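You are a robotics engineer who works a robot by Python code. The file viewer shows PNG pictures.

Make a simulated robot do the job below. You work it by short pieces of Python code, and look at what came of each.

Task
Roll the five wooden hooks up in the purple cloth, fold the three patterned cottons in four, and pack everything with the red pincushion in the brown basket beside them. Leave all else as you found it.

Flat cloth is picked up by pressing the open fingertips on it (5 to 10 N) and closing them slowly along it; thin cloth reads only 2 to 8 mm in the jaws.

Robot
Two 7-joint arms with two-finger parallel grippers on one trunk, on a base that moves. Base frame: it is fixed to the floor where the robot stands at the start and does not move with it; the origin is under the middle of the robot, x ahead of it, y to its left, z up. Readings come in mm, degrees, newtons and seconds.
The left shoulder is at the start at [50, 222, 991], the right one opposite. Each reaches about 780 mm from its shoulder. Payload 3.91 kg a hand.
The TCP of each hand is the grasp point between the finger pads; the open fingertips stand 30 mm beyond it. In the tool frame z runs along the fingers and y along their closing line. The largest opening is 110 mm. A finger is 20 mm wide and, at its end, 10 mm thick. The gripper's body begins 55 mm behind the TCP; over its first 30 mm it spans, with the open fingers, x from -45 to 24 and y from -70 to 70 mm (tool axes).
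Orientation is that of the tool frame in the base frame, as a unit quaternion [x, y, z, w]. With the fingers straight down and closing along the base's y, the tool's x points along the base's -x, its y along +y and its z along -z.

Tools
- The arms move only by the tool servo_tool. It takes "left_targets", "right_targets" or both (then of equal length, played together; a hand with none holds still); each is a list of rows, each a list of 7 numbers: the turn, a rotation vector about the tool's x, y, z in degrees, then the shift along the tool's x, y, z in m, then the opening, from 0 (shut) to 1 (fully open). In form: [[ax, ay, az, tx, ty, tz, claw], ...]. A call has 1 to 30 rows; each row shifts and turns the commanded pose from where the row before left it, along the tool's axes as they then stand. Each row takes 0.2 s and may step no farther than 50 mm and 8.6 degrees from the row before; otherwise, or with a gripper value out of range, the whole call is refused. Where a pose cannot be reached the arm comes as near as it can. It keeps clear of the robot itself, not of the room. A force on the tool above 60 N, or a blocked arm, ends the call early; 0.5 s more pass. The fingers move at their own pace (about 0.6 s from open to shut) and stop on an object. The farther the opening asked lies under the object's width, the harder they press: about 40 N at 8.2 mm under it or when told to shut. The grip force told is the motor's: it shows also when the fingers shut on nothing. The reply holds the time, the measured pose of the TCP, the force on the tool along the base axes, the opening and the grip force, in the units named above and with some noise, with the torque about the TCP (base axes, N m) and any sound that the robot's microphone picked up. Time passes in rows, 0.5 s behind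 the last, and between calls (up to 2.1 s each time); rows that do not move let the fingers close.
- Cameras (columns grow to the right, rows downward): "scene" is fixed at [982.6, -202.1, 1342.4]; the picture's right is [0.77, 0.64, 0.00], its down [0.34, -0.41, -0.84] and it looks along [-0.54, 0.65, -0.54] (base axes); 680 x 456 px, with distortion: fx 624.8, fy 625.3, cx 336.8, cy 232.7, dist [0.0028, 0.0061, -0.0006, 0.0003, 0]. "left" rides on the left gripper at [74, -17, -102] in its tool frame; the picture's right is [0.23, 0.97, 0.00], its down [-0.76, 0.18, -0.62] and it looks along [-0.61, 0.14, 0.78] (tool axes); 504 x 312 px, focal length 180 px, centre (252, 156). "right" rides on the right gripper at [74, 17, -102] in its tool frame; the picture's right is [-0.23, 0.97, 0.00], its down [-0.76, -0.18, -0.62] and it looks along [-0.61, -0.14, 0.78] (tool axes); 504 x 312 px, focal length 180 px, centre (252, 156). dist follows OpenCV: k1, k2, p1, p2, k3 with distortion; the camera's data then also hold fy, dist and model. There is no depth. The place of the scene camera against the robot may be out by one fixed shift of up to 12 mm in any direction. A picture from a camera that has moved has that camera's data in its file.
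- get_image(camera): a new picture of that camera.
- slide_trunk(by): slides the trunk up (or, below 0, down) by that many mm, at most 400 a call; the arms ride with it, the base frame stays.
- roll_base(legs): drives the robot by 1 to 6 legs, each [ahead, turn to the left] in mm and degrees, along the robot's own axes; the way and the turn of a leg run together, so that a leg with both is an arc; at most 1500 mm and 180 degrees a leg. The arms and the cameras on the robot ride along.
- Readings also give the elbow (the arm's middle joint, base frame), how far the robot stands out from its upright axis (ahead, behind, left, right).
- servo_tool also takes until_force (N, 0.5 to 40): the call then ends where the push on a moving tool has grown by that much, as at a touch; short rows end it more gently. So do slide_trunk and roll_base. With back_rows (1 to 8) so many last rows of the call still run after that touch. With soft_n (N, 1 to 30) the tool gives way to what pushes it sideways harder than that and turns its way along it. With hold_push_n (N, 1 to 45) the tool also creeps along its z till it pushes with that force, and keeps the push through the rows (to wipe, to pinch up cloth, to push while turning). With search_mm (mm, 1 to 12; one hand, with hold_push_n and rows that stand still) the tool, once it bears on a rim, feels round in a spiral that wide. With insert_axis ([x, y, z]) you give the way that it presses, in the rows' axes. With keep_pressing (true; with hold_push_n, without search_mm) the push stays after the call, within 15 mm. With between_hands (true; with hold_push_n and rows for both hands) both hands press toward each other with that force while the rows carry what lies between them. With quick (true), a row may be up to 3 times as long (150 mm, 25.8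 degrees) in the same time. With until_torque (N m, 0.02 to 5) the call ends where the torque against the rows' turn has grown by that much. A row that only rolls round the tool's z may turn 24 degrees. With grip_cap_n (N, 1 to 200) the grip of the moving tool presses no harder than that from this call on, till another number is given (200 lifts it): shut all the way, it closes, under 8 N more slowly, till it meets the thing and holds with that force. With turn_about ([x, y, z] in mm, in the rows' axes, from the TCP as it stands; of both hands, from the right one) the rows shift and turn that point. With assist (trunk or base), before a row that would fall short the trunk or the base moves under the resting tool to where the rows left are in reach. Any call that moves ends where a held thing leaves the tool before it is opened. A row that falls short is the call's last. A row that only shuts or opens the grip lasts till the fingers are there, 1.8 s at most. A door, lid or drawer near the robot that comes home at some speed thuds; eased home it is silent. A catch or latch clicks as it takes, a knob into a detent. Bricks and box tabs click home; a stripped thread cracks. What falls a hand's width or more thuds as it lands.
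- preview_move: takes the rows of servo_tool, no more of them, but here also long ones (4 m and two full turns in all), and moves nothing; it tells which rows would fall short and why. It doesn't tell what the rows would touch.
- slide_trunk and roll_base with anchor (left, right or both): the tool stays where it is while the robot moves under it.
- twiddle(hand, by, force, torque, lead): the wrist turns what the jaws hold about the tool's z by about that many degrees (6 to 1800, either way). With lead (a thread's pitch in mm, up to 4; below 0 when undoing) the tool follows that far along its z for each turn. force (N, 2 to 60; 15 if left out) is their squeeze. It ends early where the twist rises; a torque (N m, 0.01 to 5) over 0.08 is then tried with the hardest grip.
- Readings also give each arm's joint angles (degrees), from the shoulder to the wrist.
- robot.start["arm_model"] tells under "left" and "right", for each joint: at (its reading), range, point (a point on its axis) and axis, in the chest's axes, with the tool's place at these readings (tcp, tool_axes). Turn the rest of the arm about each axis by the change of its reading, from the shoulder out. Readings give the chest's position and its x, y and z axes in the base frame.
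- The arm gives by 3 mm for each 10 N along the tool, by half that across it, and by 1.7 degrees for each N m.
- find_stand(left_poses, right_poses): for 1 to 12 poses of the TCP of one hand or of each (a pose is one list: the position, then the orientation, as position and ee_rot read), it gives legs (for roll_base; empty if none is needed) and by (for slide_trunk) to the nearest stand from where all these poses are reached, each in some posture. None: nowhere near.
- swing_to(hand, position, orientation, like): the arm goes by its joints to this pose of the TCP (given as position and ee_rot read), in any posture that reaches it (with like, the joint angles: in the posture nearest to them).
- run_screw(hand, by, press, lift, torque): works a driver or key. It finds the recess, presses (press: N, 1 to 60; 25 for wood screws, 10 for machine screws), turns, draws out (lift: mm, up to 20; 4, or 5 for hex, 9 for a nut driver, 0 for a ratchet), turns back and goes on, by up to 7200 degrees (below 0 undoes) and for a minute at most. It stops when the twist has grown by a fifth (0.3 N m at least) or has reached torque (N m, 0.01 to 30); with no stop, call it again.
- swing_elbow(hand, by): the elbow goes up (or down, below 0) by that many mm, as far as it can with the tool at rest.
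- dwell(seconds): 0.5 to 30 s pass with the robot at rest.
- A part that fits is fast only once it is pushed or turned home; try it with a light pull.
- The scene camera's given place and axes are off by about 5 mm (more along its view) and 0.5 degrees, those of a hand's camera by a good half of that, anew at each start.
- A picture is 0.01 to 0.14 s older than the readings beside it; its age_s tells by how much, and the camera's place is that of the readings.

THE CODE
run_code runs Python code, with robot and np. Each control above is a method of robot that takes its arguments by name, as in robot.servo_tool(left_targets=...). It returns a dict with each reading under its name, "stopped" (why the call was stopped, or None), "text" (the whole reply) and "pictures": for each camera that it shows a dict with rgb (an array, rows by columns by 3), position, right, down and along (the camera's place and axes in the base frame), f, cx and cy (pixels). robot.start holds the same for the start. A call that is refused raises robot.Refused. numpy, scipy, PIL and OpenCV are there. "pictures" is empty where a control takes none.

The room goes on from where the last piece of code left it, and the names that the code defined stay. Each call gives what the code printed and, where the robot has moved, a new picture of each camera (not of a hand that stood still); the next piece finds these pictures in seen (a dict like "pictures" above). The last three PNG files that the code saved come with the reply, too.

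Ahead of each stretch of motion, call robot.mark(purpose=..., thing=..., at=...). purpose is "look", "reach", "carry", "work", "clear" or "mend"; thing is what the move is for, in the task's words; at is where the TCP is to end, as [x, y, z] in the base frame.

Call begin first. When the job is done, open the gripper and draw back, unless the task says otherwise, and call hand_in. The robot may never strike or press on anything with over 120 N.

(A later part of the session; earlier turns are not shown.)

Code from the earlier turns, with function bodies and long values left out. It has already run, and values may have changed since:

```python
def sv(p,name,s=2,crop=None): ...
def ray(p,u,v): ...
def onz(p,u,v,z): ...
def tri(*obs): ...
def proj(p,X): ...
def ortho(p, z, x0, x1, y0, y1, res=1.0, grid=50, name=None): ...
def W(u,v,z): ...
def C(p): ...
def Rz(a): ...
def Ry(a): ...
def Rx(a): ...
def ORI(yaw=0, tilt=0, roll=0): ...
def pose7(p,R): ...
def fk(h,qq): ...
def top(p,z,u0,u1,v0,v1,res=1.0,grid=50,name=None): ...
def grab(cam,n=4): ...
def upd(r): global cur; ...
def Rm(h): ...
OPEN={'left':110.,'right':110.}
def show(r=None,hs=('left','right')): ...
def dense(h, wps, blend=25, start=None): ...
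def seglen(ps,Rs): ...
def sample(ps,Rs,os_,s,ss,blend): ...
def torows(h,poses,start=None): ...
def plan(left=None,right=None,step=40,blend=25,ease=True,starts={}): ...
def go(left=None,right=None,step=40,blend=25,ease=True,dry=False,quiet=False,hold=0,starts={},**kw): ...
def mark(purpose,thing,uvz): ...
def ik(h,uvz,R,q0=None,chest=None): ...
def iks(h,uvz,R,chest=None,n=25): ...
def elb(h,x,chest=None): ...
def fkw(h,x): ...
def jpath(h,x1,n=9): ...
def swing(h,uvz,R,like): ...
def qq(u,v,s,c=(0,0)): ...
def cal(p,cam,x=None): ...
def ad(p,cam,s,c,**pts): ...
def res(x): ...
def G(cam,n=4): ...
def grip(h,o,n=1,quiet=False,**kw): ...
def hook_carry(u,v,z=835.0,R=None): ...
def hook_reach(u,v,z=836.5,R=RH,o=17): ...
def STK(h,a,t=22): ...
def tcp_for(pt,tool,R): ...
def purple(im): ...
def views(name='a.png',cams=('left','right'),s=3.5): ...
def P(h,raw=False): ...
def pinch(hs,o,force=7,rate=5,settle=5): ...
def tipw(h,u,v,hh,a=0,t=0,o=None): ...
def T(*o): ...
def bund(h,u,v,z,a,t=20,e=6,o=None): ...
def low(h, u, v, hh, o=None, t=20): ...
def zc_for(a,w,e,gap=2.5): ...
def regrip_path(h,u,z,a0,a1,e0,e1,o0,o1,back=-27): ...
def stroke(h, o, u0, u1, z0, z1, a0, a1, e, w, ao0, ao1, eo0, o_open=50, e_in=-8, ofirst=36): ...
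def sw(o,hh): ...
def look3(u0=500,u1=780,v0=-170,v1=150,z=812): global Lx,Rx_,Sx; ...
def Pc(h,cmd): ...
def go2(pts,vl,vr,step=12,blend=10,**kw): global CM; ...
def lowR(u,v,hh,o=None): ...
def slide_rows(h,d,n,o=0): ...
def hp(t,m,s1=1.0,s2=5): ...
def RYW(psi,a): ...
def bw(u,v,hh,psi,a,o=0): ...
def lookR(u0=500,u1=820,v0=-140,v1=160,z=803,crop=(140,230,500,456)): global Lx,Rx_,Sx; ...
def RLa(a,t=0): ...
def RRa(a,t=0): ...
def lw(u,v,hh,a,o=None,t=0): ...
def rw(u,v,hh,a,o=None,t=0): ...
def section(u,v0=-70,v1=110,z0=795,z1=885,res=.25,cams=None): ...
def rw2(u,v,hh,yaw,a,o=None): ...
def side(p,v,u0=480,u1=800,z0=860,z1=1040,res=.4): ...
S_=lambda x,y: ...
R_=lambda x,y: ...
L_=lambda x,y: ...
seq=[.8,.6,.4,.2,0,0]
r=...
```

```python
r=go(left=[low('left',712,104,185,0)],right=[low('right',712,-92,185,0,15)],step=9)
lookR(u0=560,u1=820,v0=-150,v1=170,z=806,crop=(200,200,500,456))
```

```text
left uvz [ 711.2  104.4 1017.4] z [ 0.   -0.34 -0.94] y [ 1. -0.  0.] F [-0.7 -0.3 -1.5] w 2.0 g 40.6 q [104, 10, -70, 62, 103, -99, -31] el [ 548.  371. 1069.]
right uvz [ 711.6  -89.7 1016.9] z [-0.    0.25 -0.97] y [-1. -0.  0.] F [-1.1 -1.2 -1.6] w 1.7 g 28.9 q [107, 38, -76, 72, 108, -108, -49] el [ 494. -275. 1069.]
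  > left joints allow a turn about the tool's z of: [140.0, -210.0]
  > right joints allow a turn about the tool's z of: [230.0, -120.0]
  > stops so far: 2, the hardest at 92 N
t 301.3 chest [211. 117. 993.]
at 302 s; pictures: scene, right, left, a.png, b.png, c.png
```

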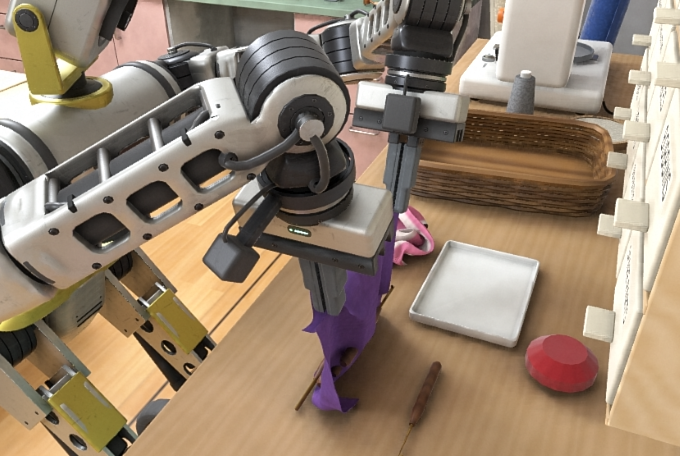

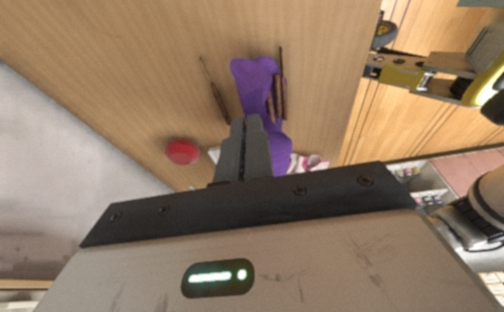

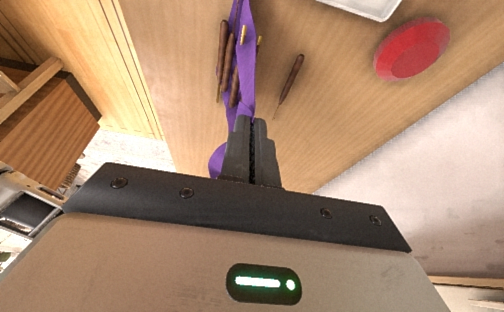

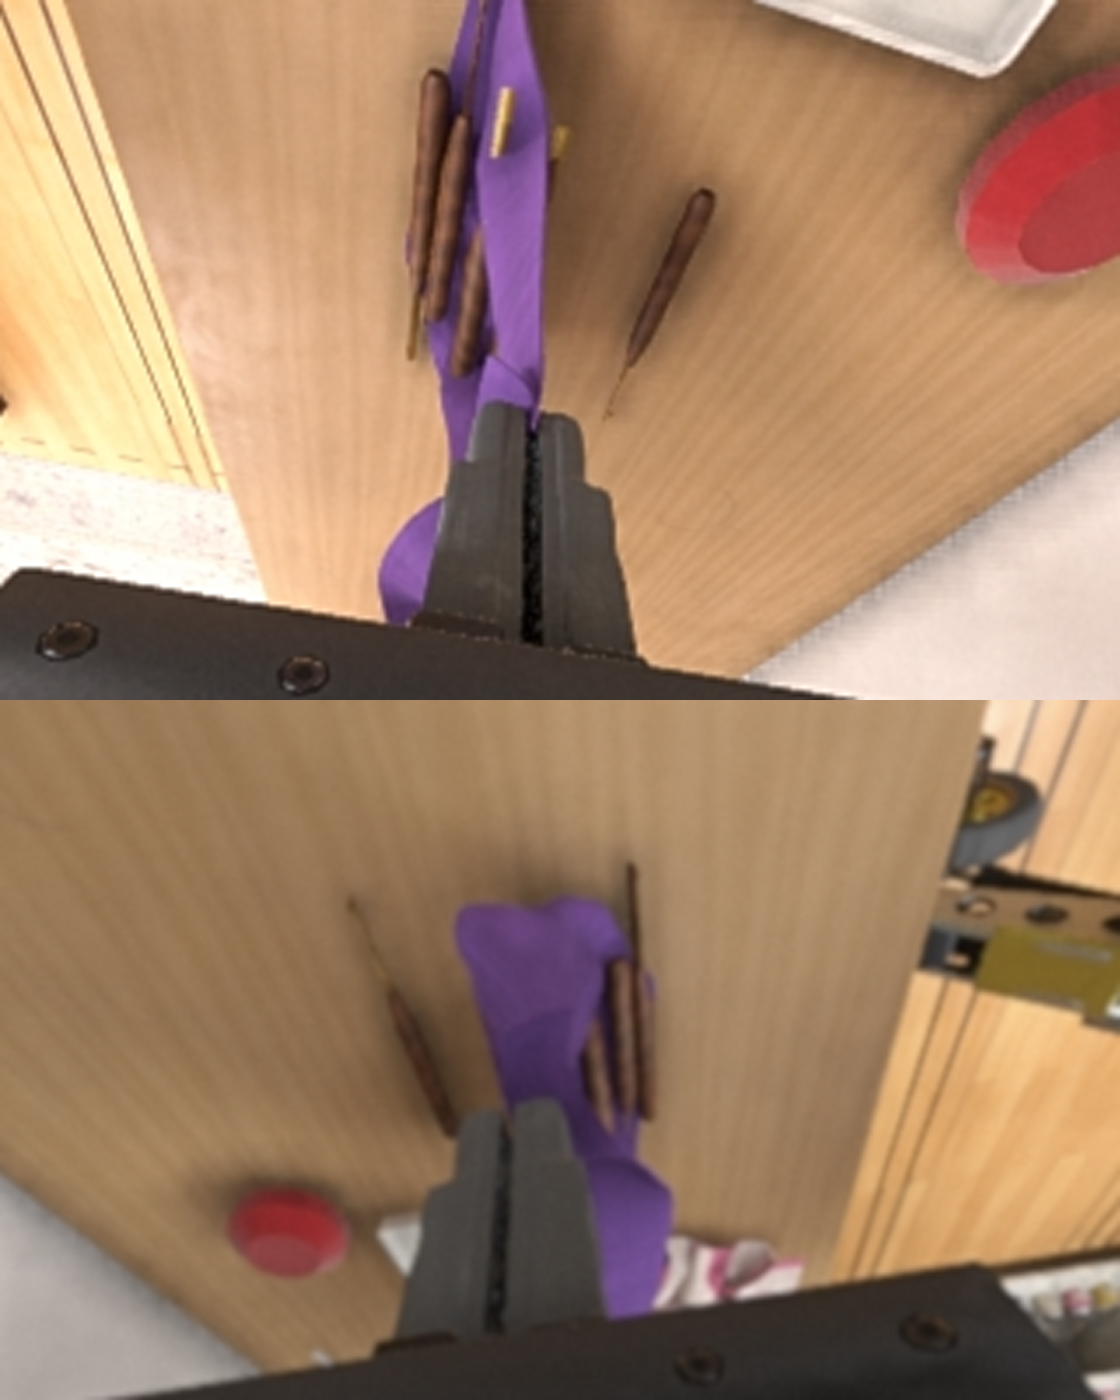

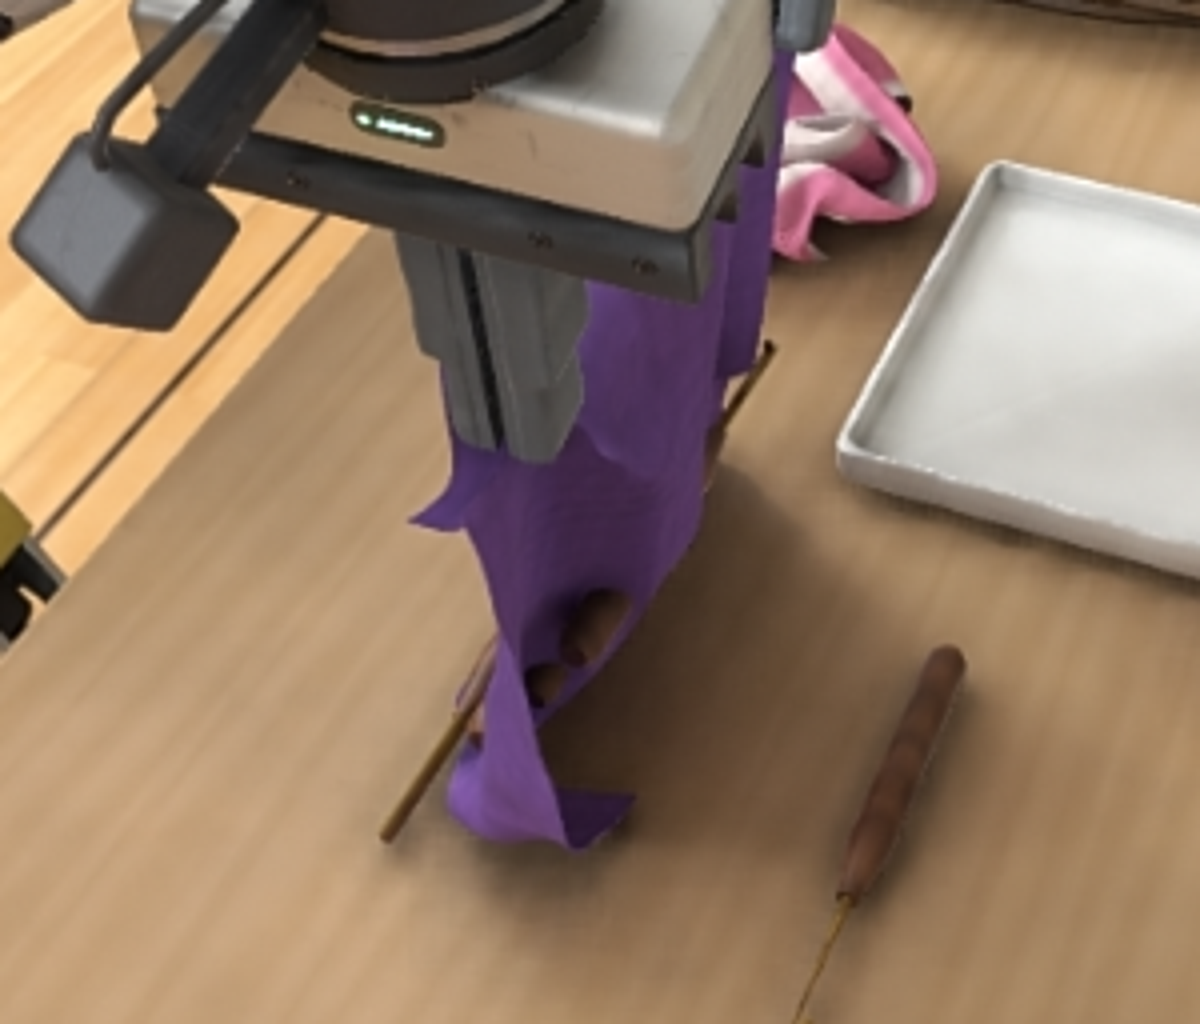

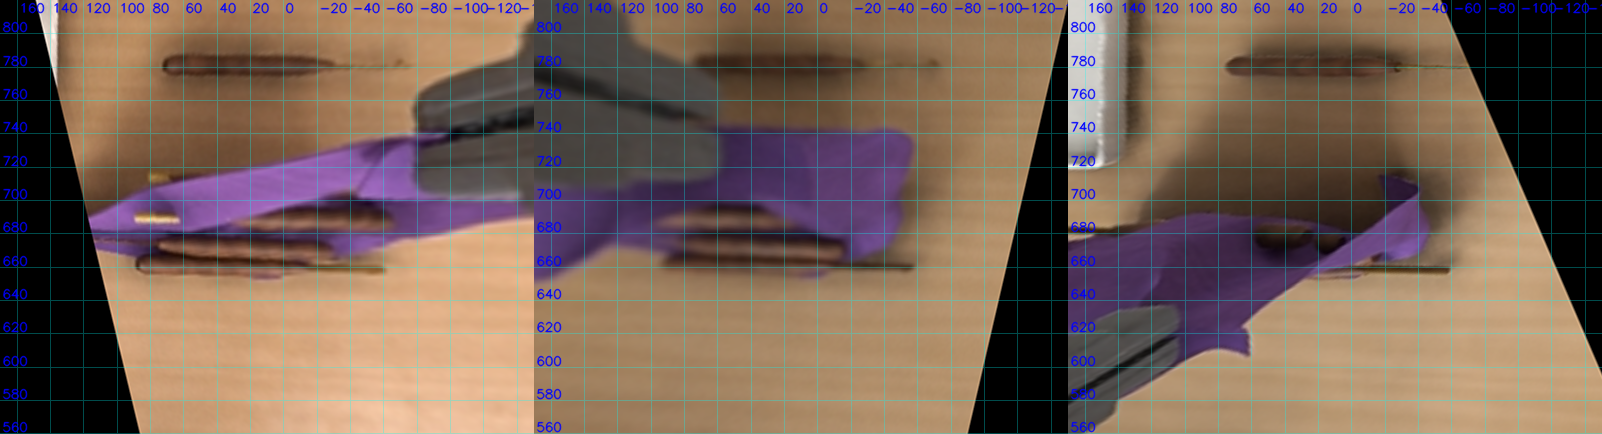

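```python
Lx=G('left',6);Rx_=G('right',6);Sx=G('scene',6)
sv(Sx,'b.png',8,(280,270,420,420));sv(Rx_,'a.png',10,(215,35,305,145));sv(Lx,'c.png',9,(200,0,290,125))
```

```text
at 302 s; pictures: b.png, a.png, c.png
```

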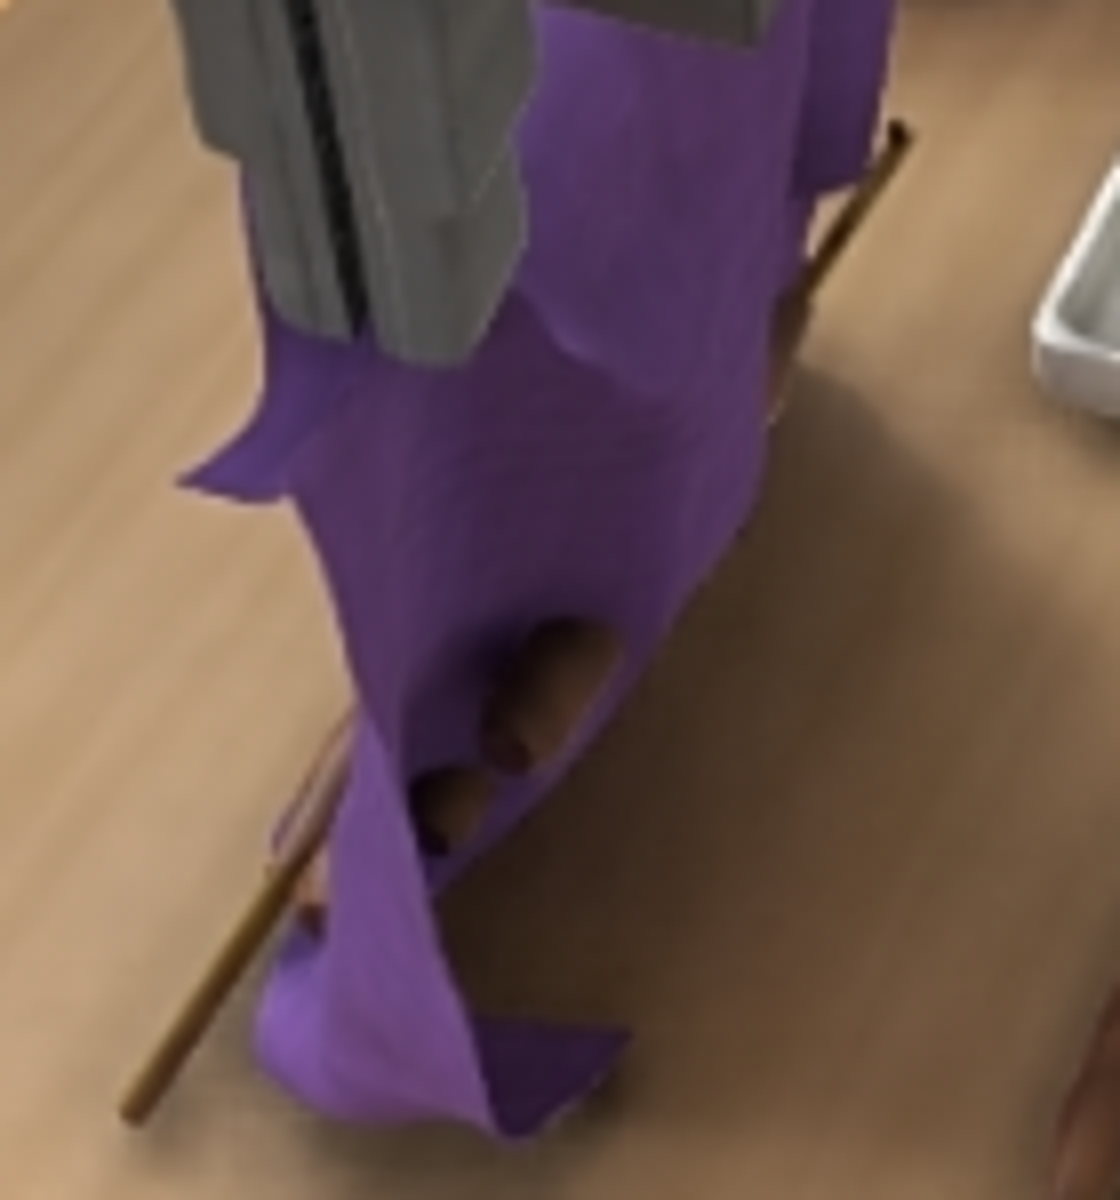

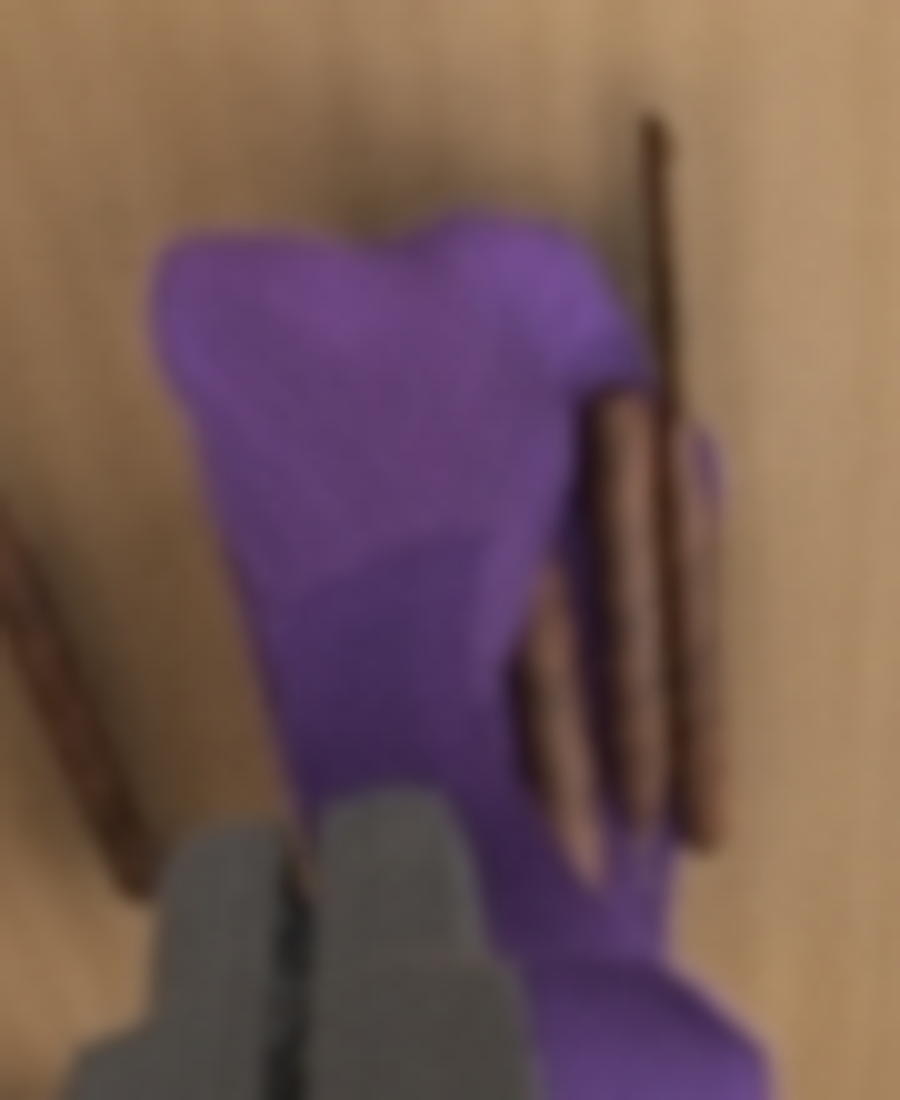

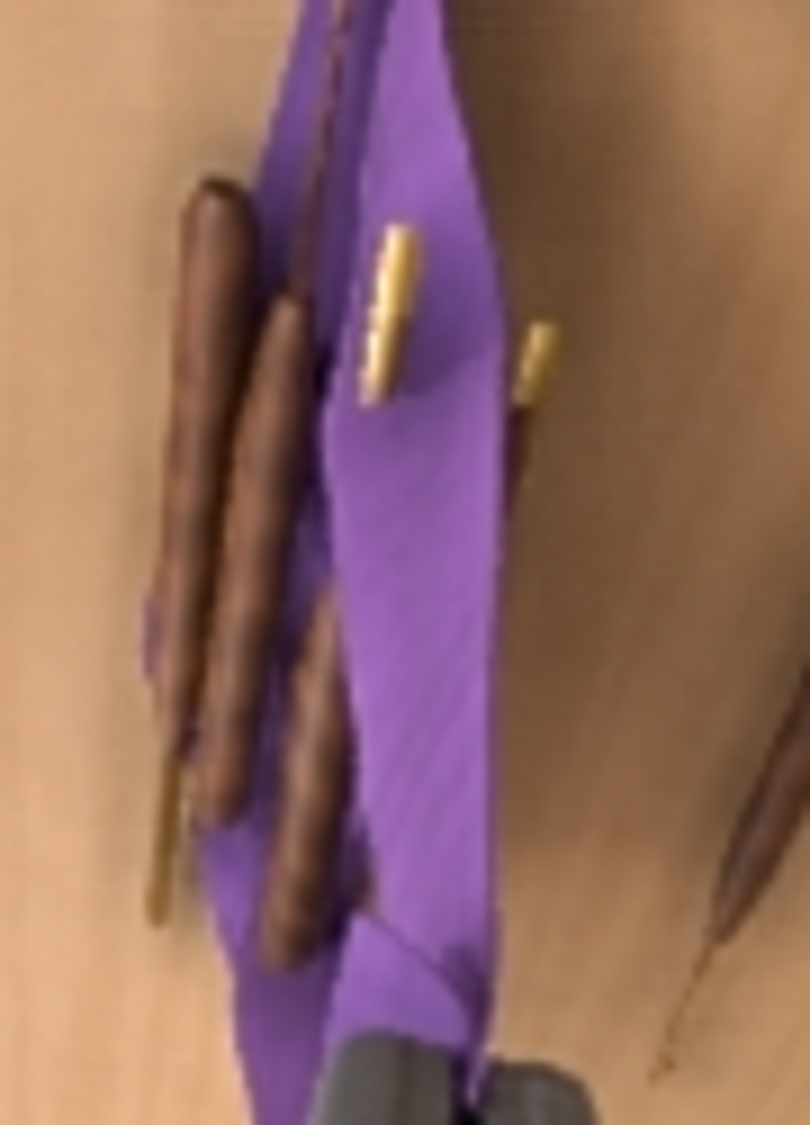

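```python
r=go(left=[low('left',722,104,215,0),low('left',730,104,222,0)],right=[low('right',722,-92,215,0,15),low('right',730,-92,222,0,15)],step=8)
lookR(u0=560,u1=820,v0=-150,v1=170,z=806,crop=(200,200,500,456))
```

```text
left uvz [ 730.3  105.6 1054.5] z [ 0.   -0.34 -0.94] y [1.   0.01 0.  ] F [-1.7 -2.6 -0.4] w 2.0 g 39.8 q [109, 4, -69, 47, 103, -104, -38] el [ 541.  340. 1094.]
right uvz [ 730.8  -90.2 1054.7] z [-0.    0.26 -0.97] y [-1.  0.  0.] F [-2.1 -0.5 -0.3] w 1.7 g 28.1 q [114, 31, -81, 57, 111, -110, -55] el [ 501. -245. 1100.]
  > left joints allow a turn about the tool's z of: [130.0, -210.0]
  > right joints allow a turn about the tool's z of: [230.0, -110.0]
  > stops so far: 2, the hardest at 92 N
t 303.7 chest [211. 117. 991.]
at 305 s; pictures: scene, right, left, a.png, b.png, c.png
```

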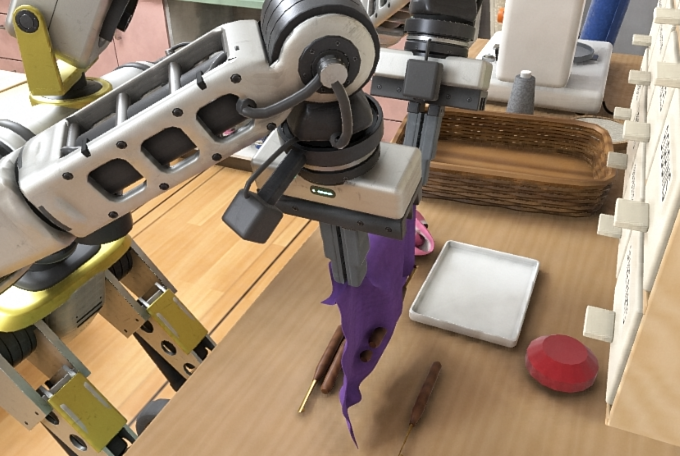

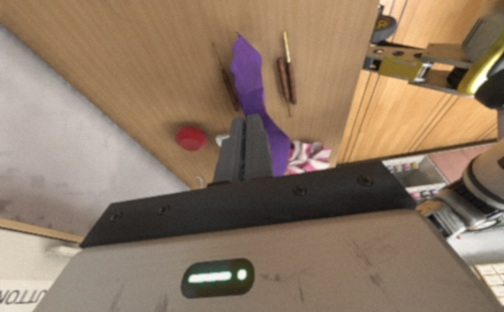

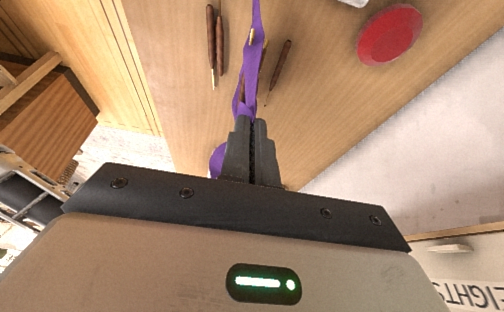

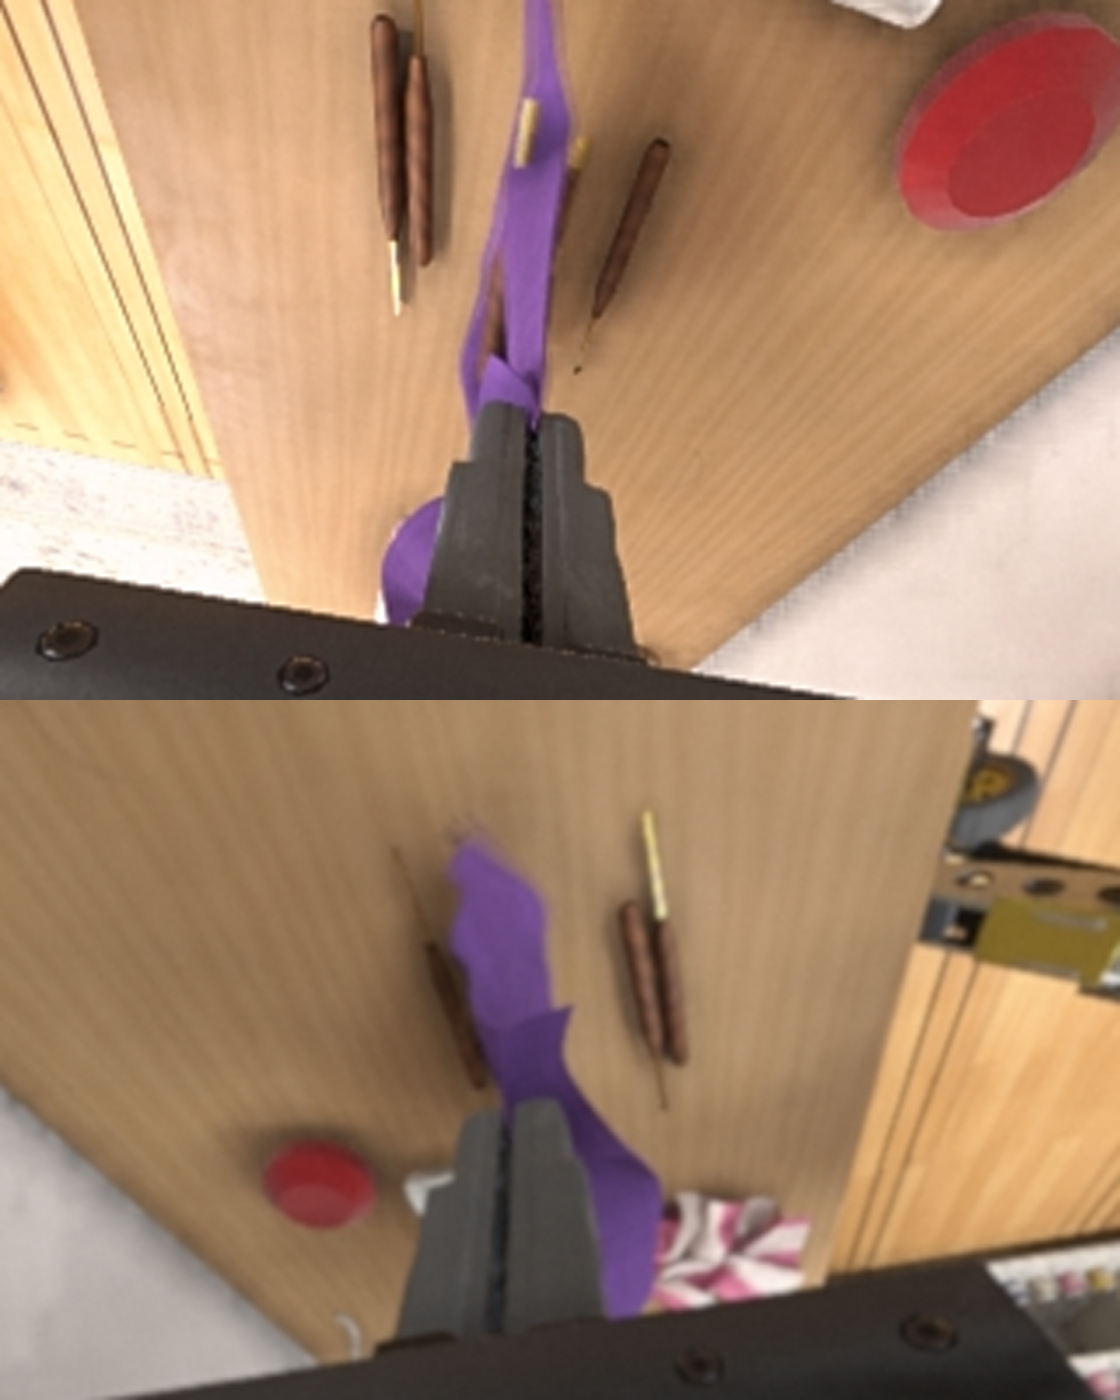

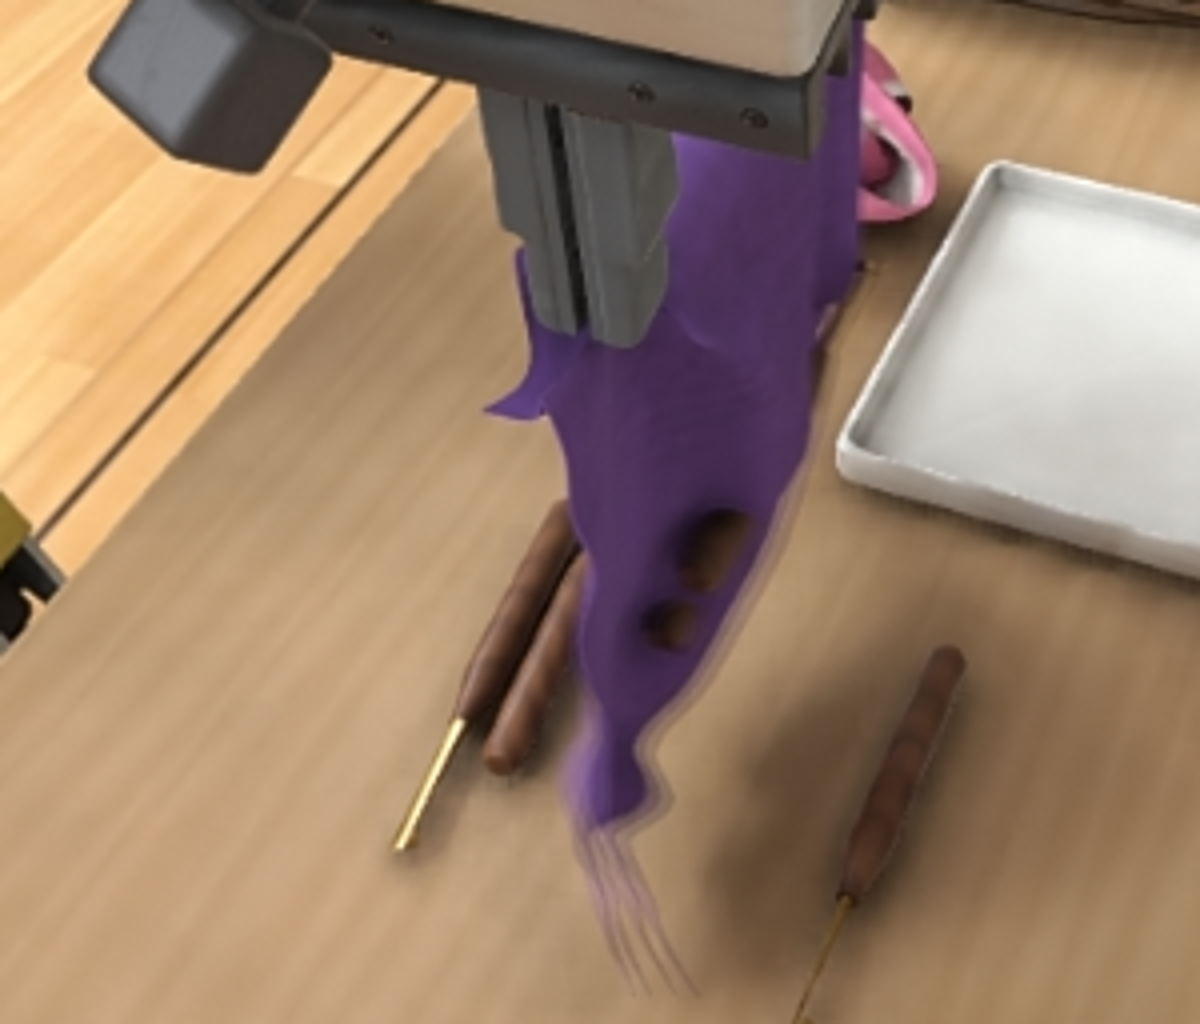

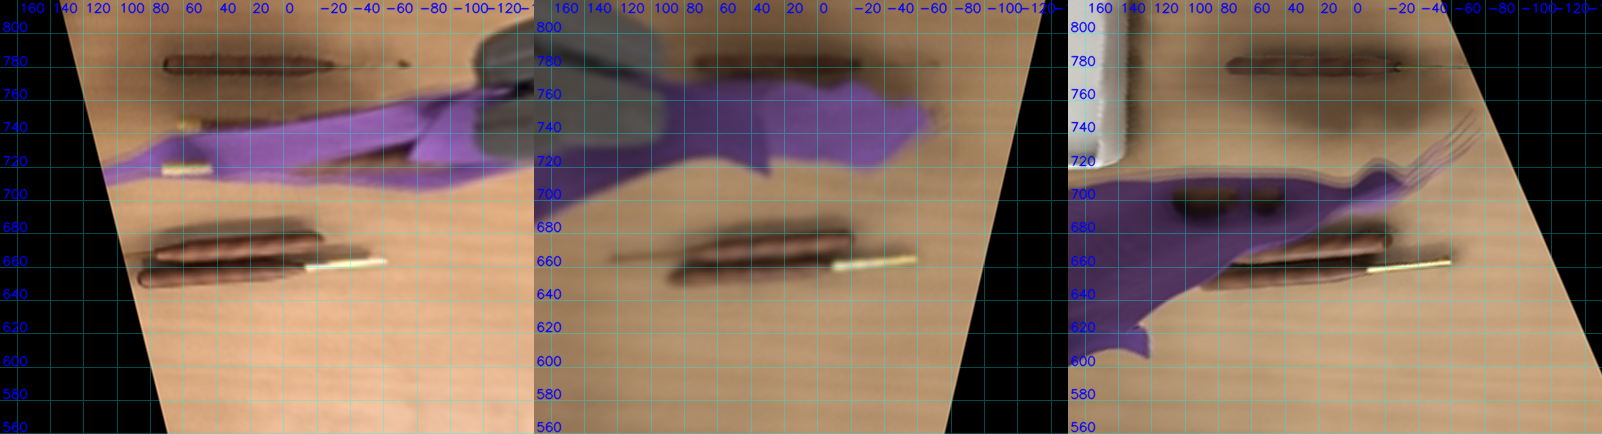

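```python
pts=[(716,175),(716,140),(765,112),(808,66)]
mark('mend','the purple cloth',low('right',808,-92,66,0,15)[0])
r=go(left=[low('left',u,104,h,0) for u,h in pts],right=[low('right',u,-92,h,0,15) for u,h in pts],step=16)
lookR(u0=600,u1=860,v0=-150,v1=170,z=812,crop=(220,220,520,456))
```

```text
left uvz [807.2 104.7 898. ] z [-0.01 -0.34 -0.94] y [ 1.    0.   -0.01] F [-1.3 -2.2  1.8] w 2.0 g 39.9 q [95, -4, -74, 28, 96, -91, -57] el [ 555.  299. 1023.]
right uvz [807.5 -89.7 898.2] z [ 0.    0.26 -0.97] y [-1. -0. -0.] F [-2.8  0.2  0.9] w 1.7 g 28.9 q [97, 26, -85, 46, 103, -95, -68] el [ 534. -218. 1029.]
  > left joints allow a turn about the tool's z of: [110.0, -230.0]
  > right joints allow a turn about the tool's z of: [240.0, -100.0]
  > stops so far: 2, the hardest at 92 N
t 307.9 chest [211. 117. 991.]
at 308 s; pictures: scene, right, left, a.png, b.png, c.png
```

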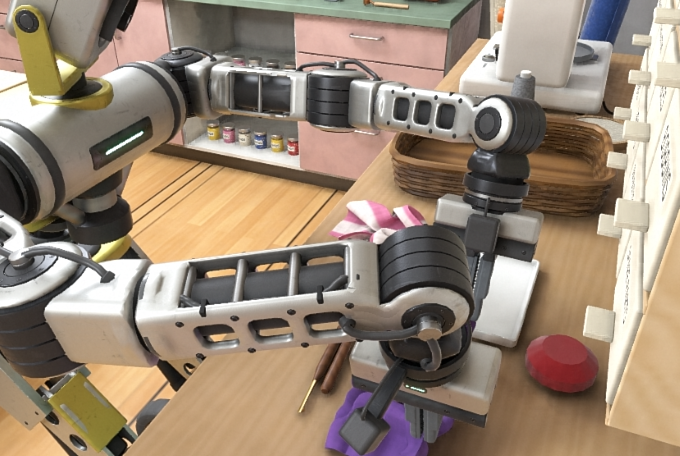

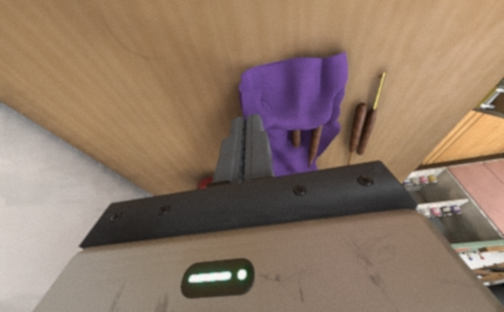

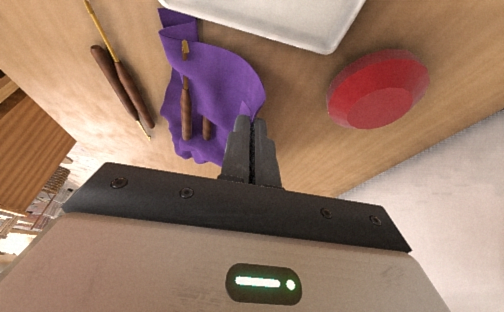

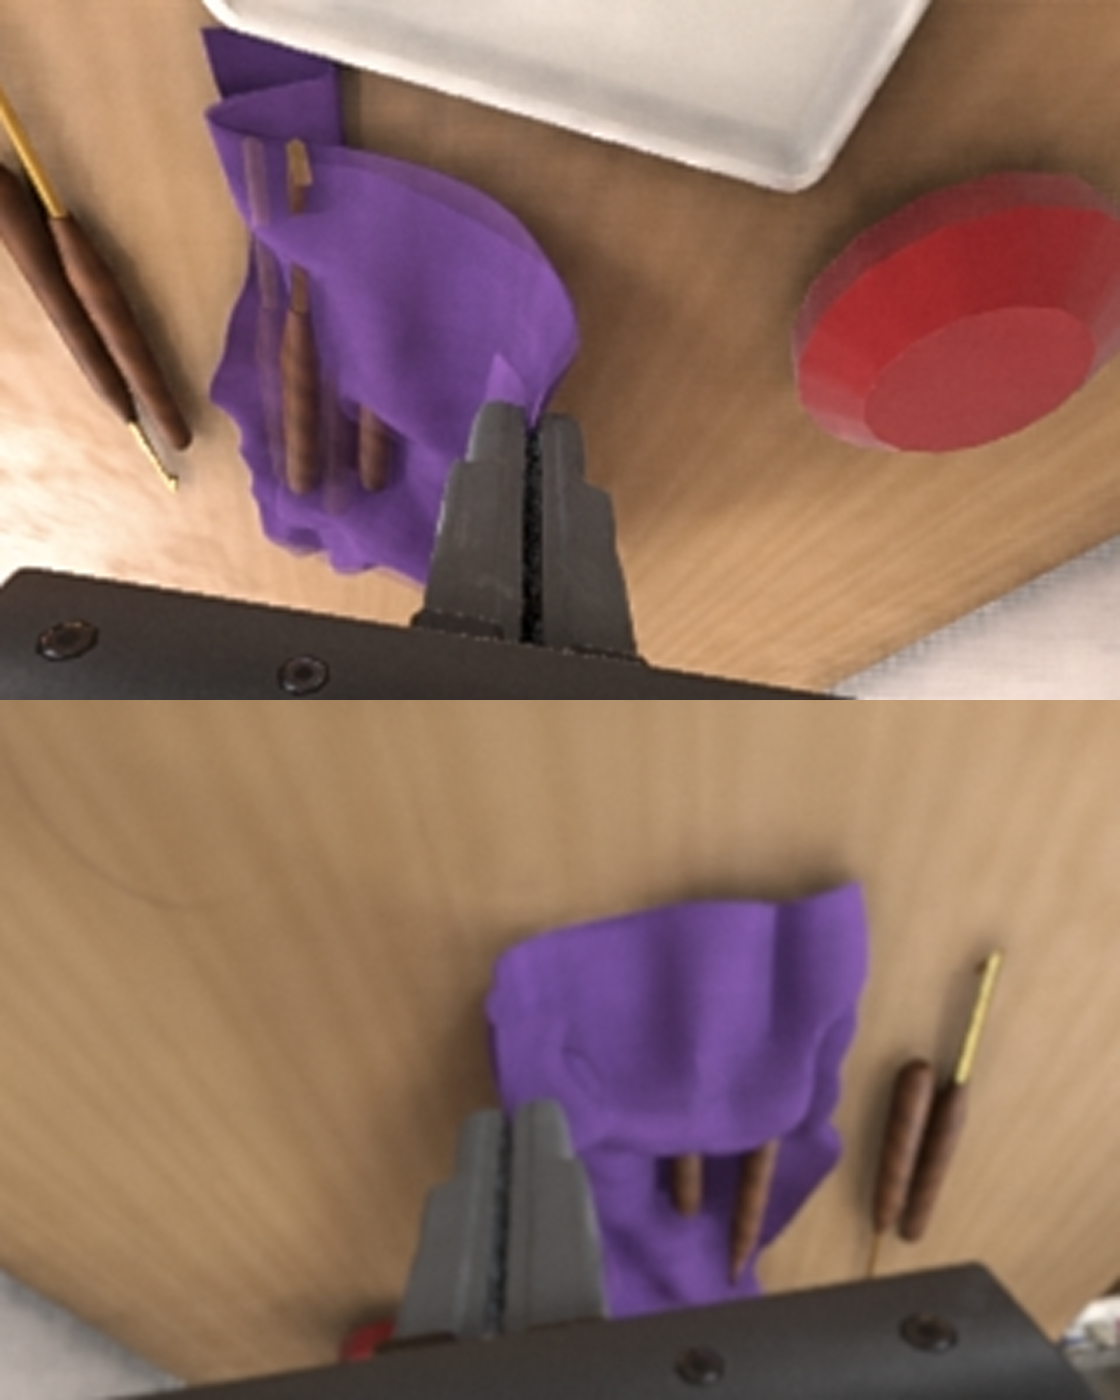

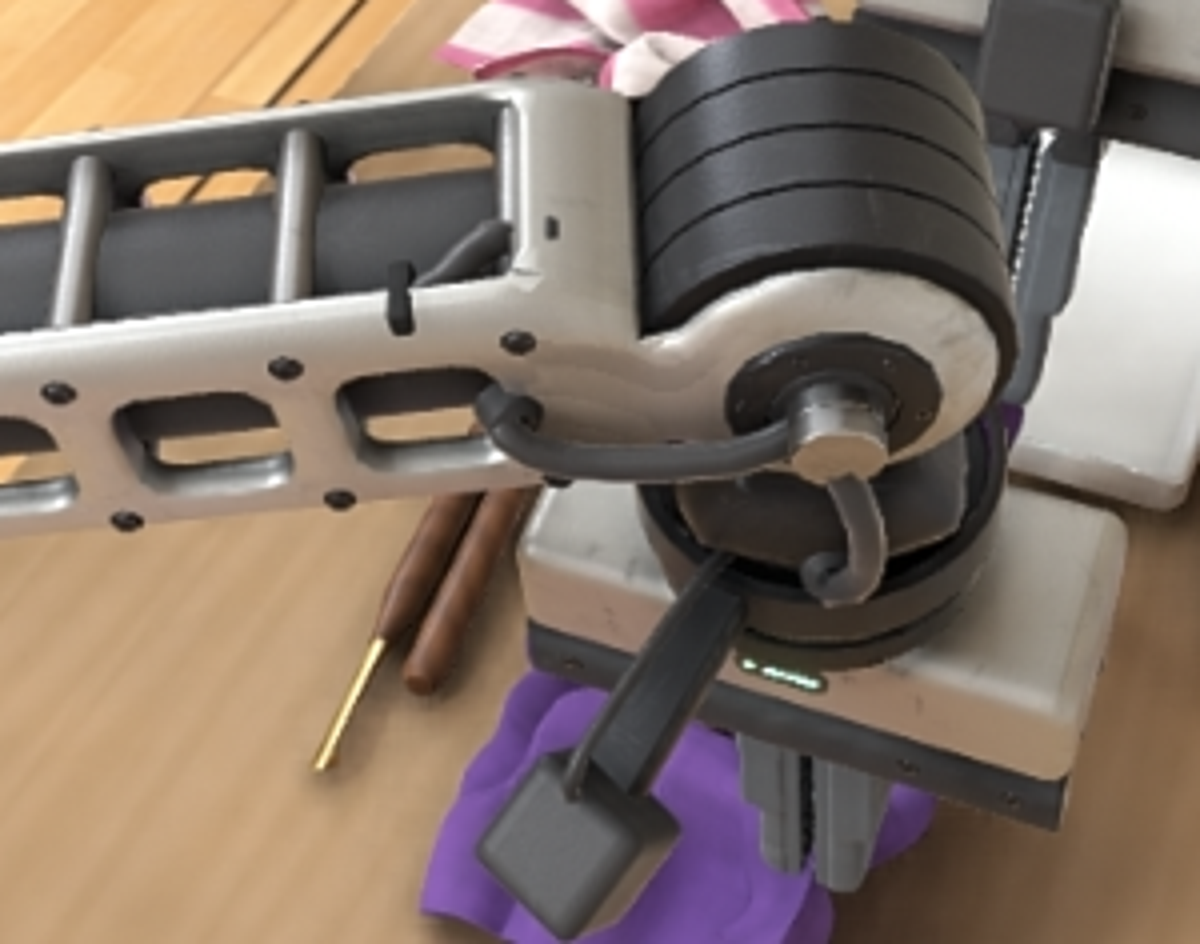

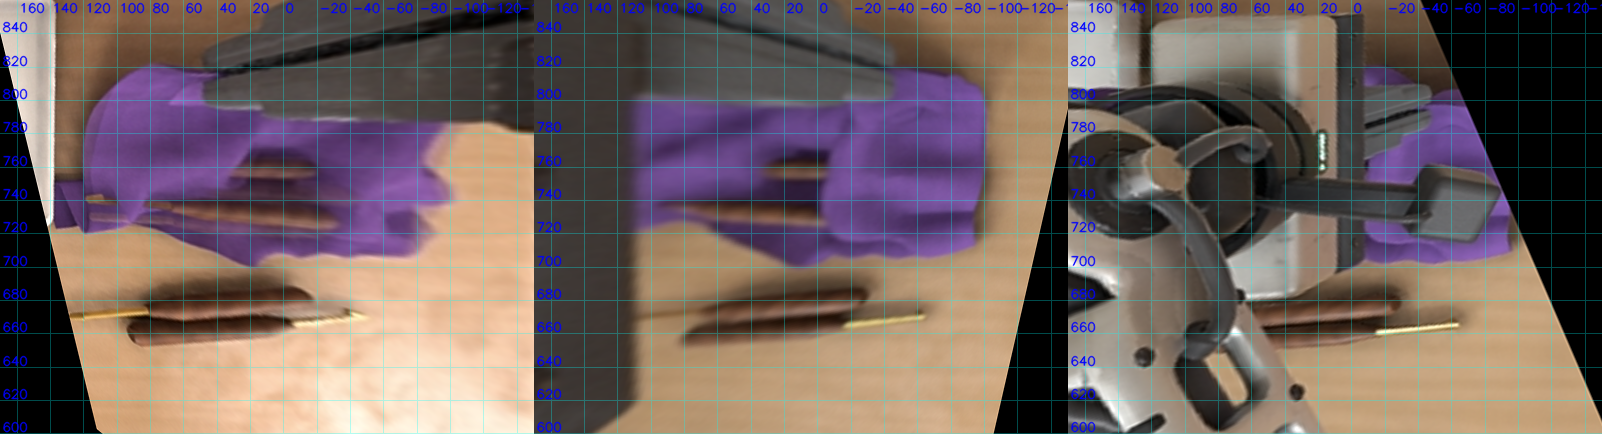

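```python
r=go(left=[low('left',806,104,25,0)],right=[low('right',822,-100,10,0,15)],step=20,quiet=True)
assert not r['stopped']
r=grip('left',24,2,quiet=True)
mark('reach','a wooden hook',tipw('left',731,35,12,0,18)[0])
r=go(left=[low('left',800,104,62,24),tipw('left',732,48,58,0,18,24)],step=28)
import time
r=upd(robot.dwell(seconds=0.5))
lookR(u0=600,u1=860,v0=-150,v1=170,z=812,crop=(220,220,520,456))
```

```text
left uvz [732.1  58.1 888.3] z [-0.   -0.31 -0.95] y [ 1.  0. -0.] F [ 0.4 -1.9 -0.7] w 23.8 g 0.0 q [92, 4, -77, 60, 95, -88, -33] el [ 559.  340. 1007.]
  > left joints allow a turn about the tool's z of: [130.0, -210.0]
  > stops so far: 2, the hardest at 92 N
t 312.1 chest [211. 117. 991.]
at 314 s; pictures: scene, right, left, a.png, b.png, c.png
```

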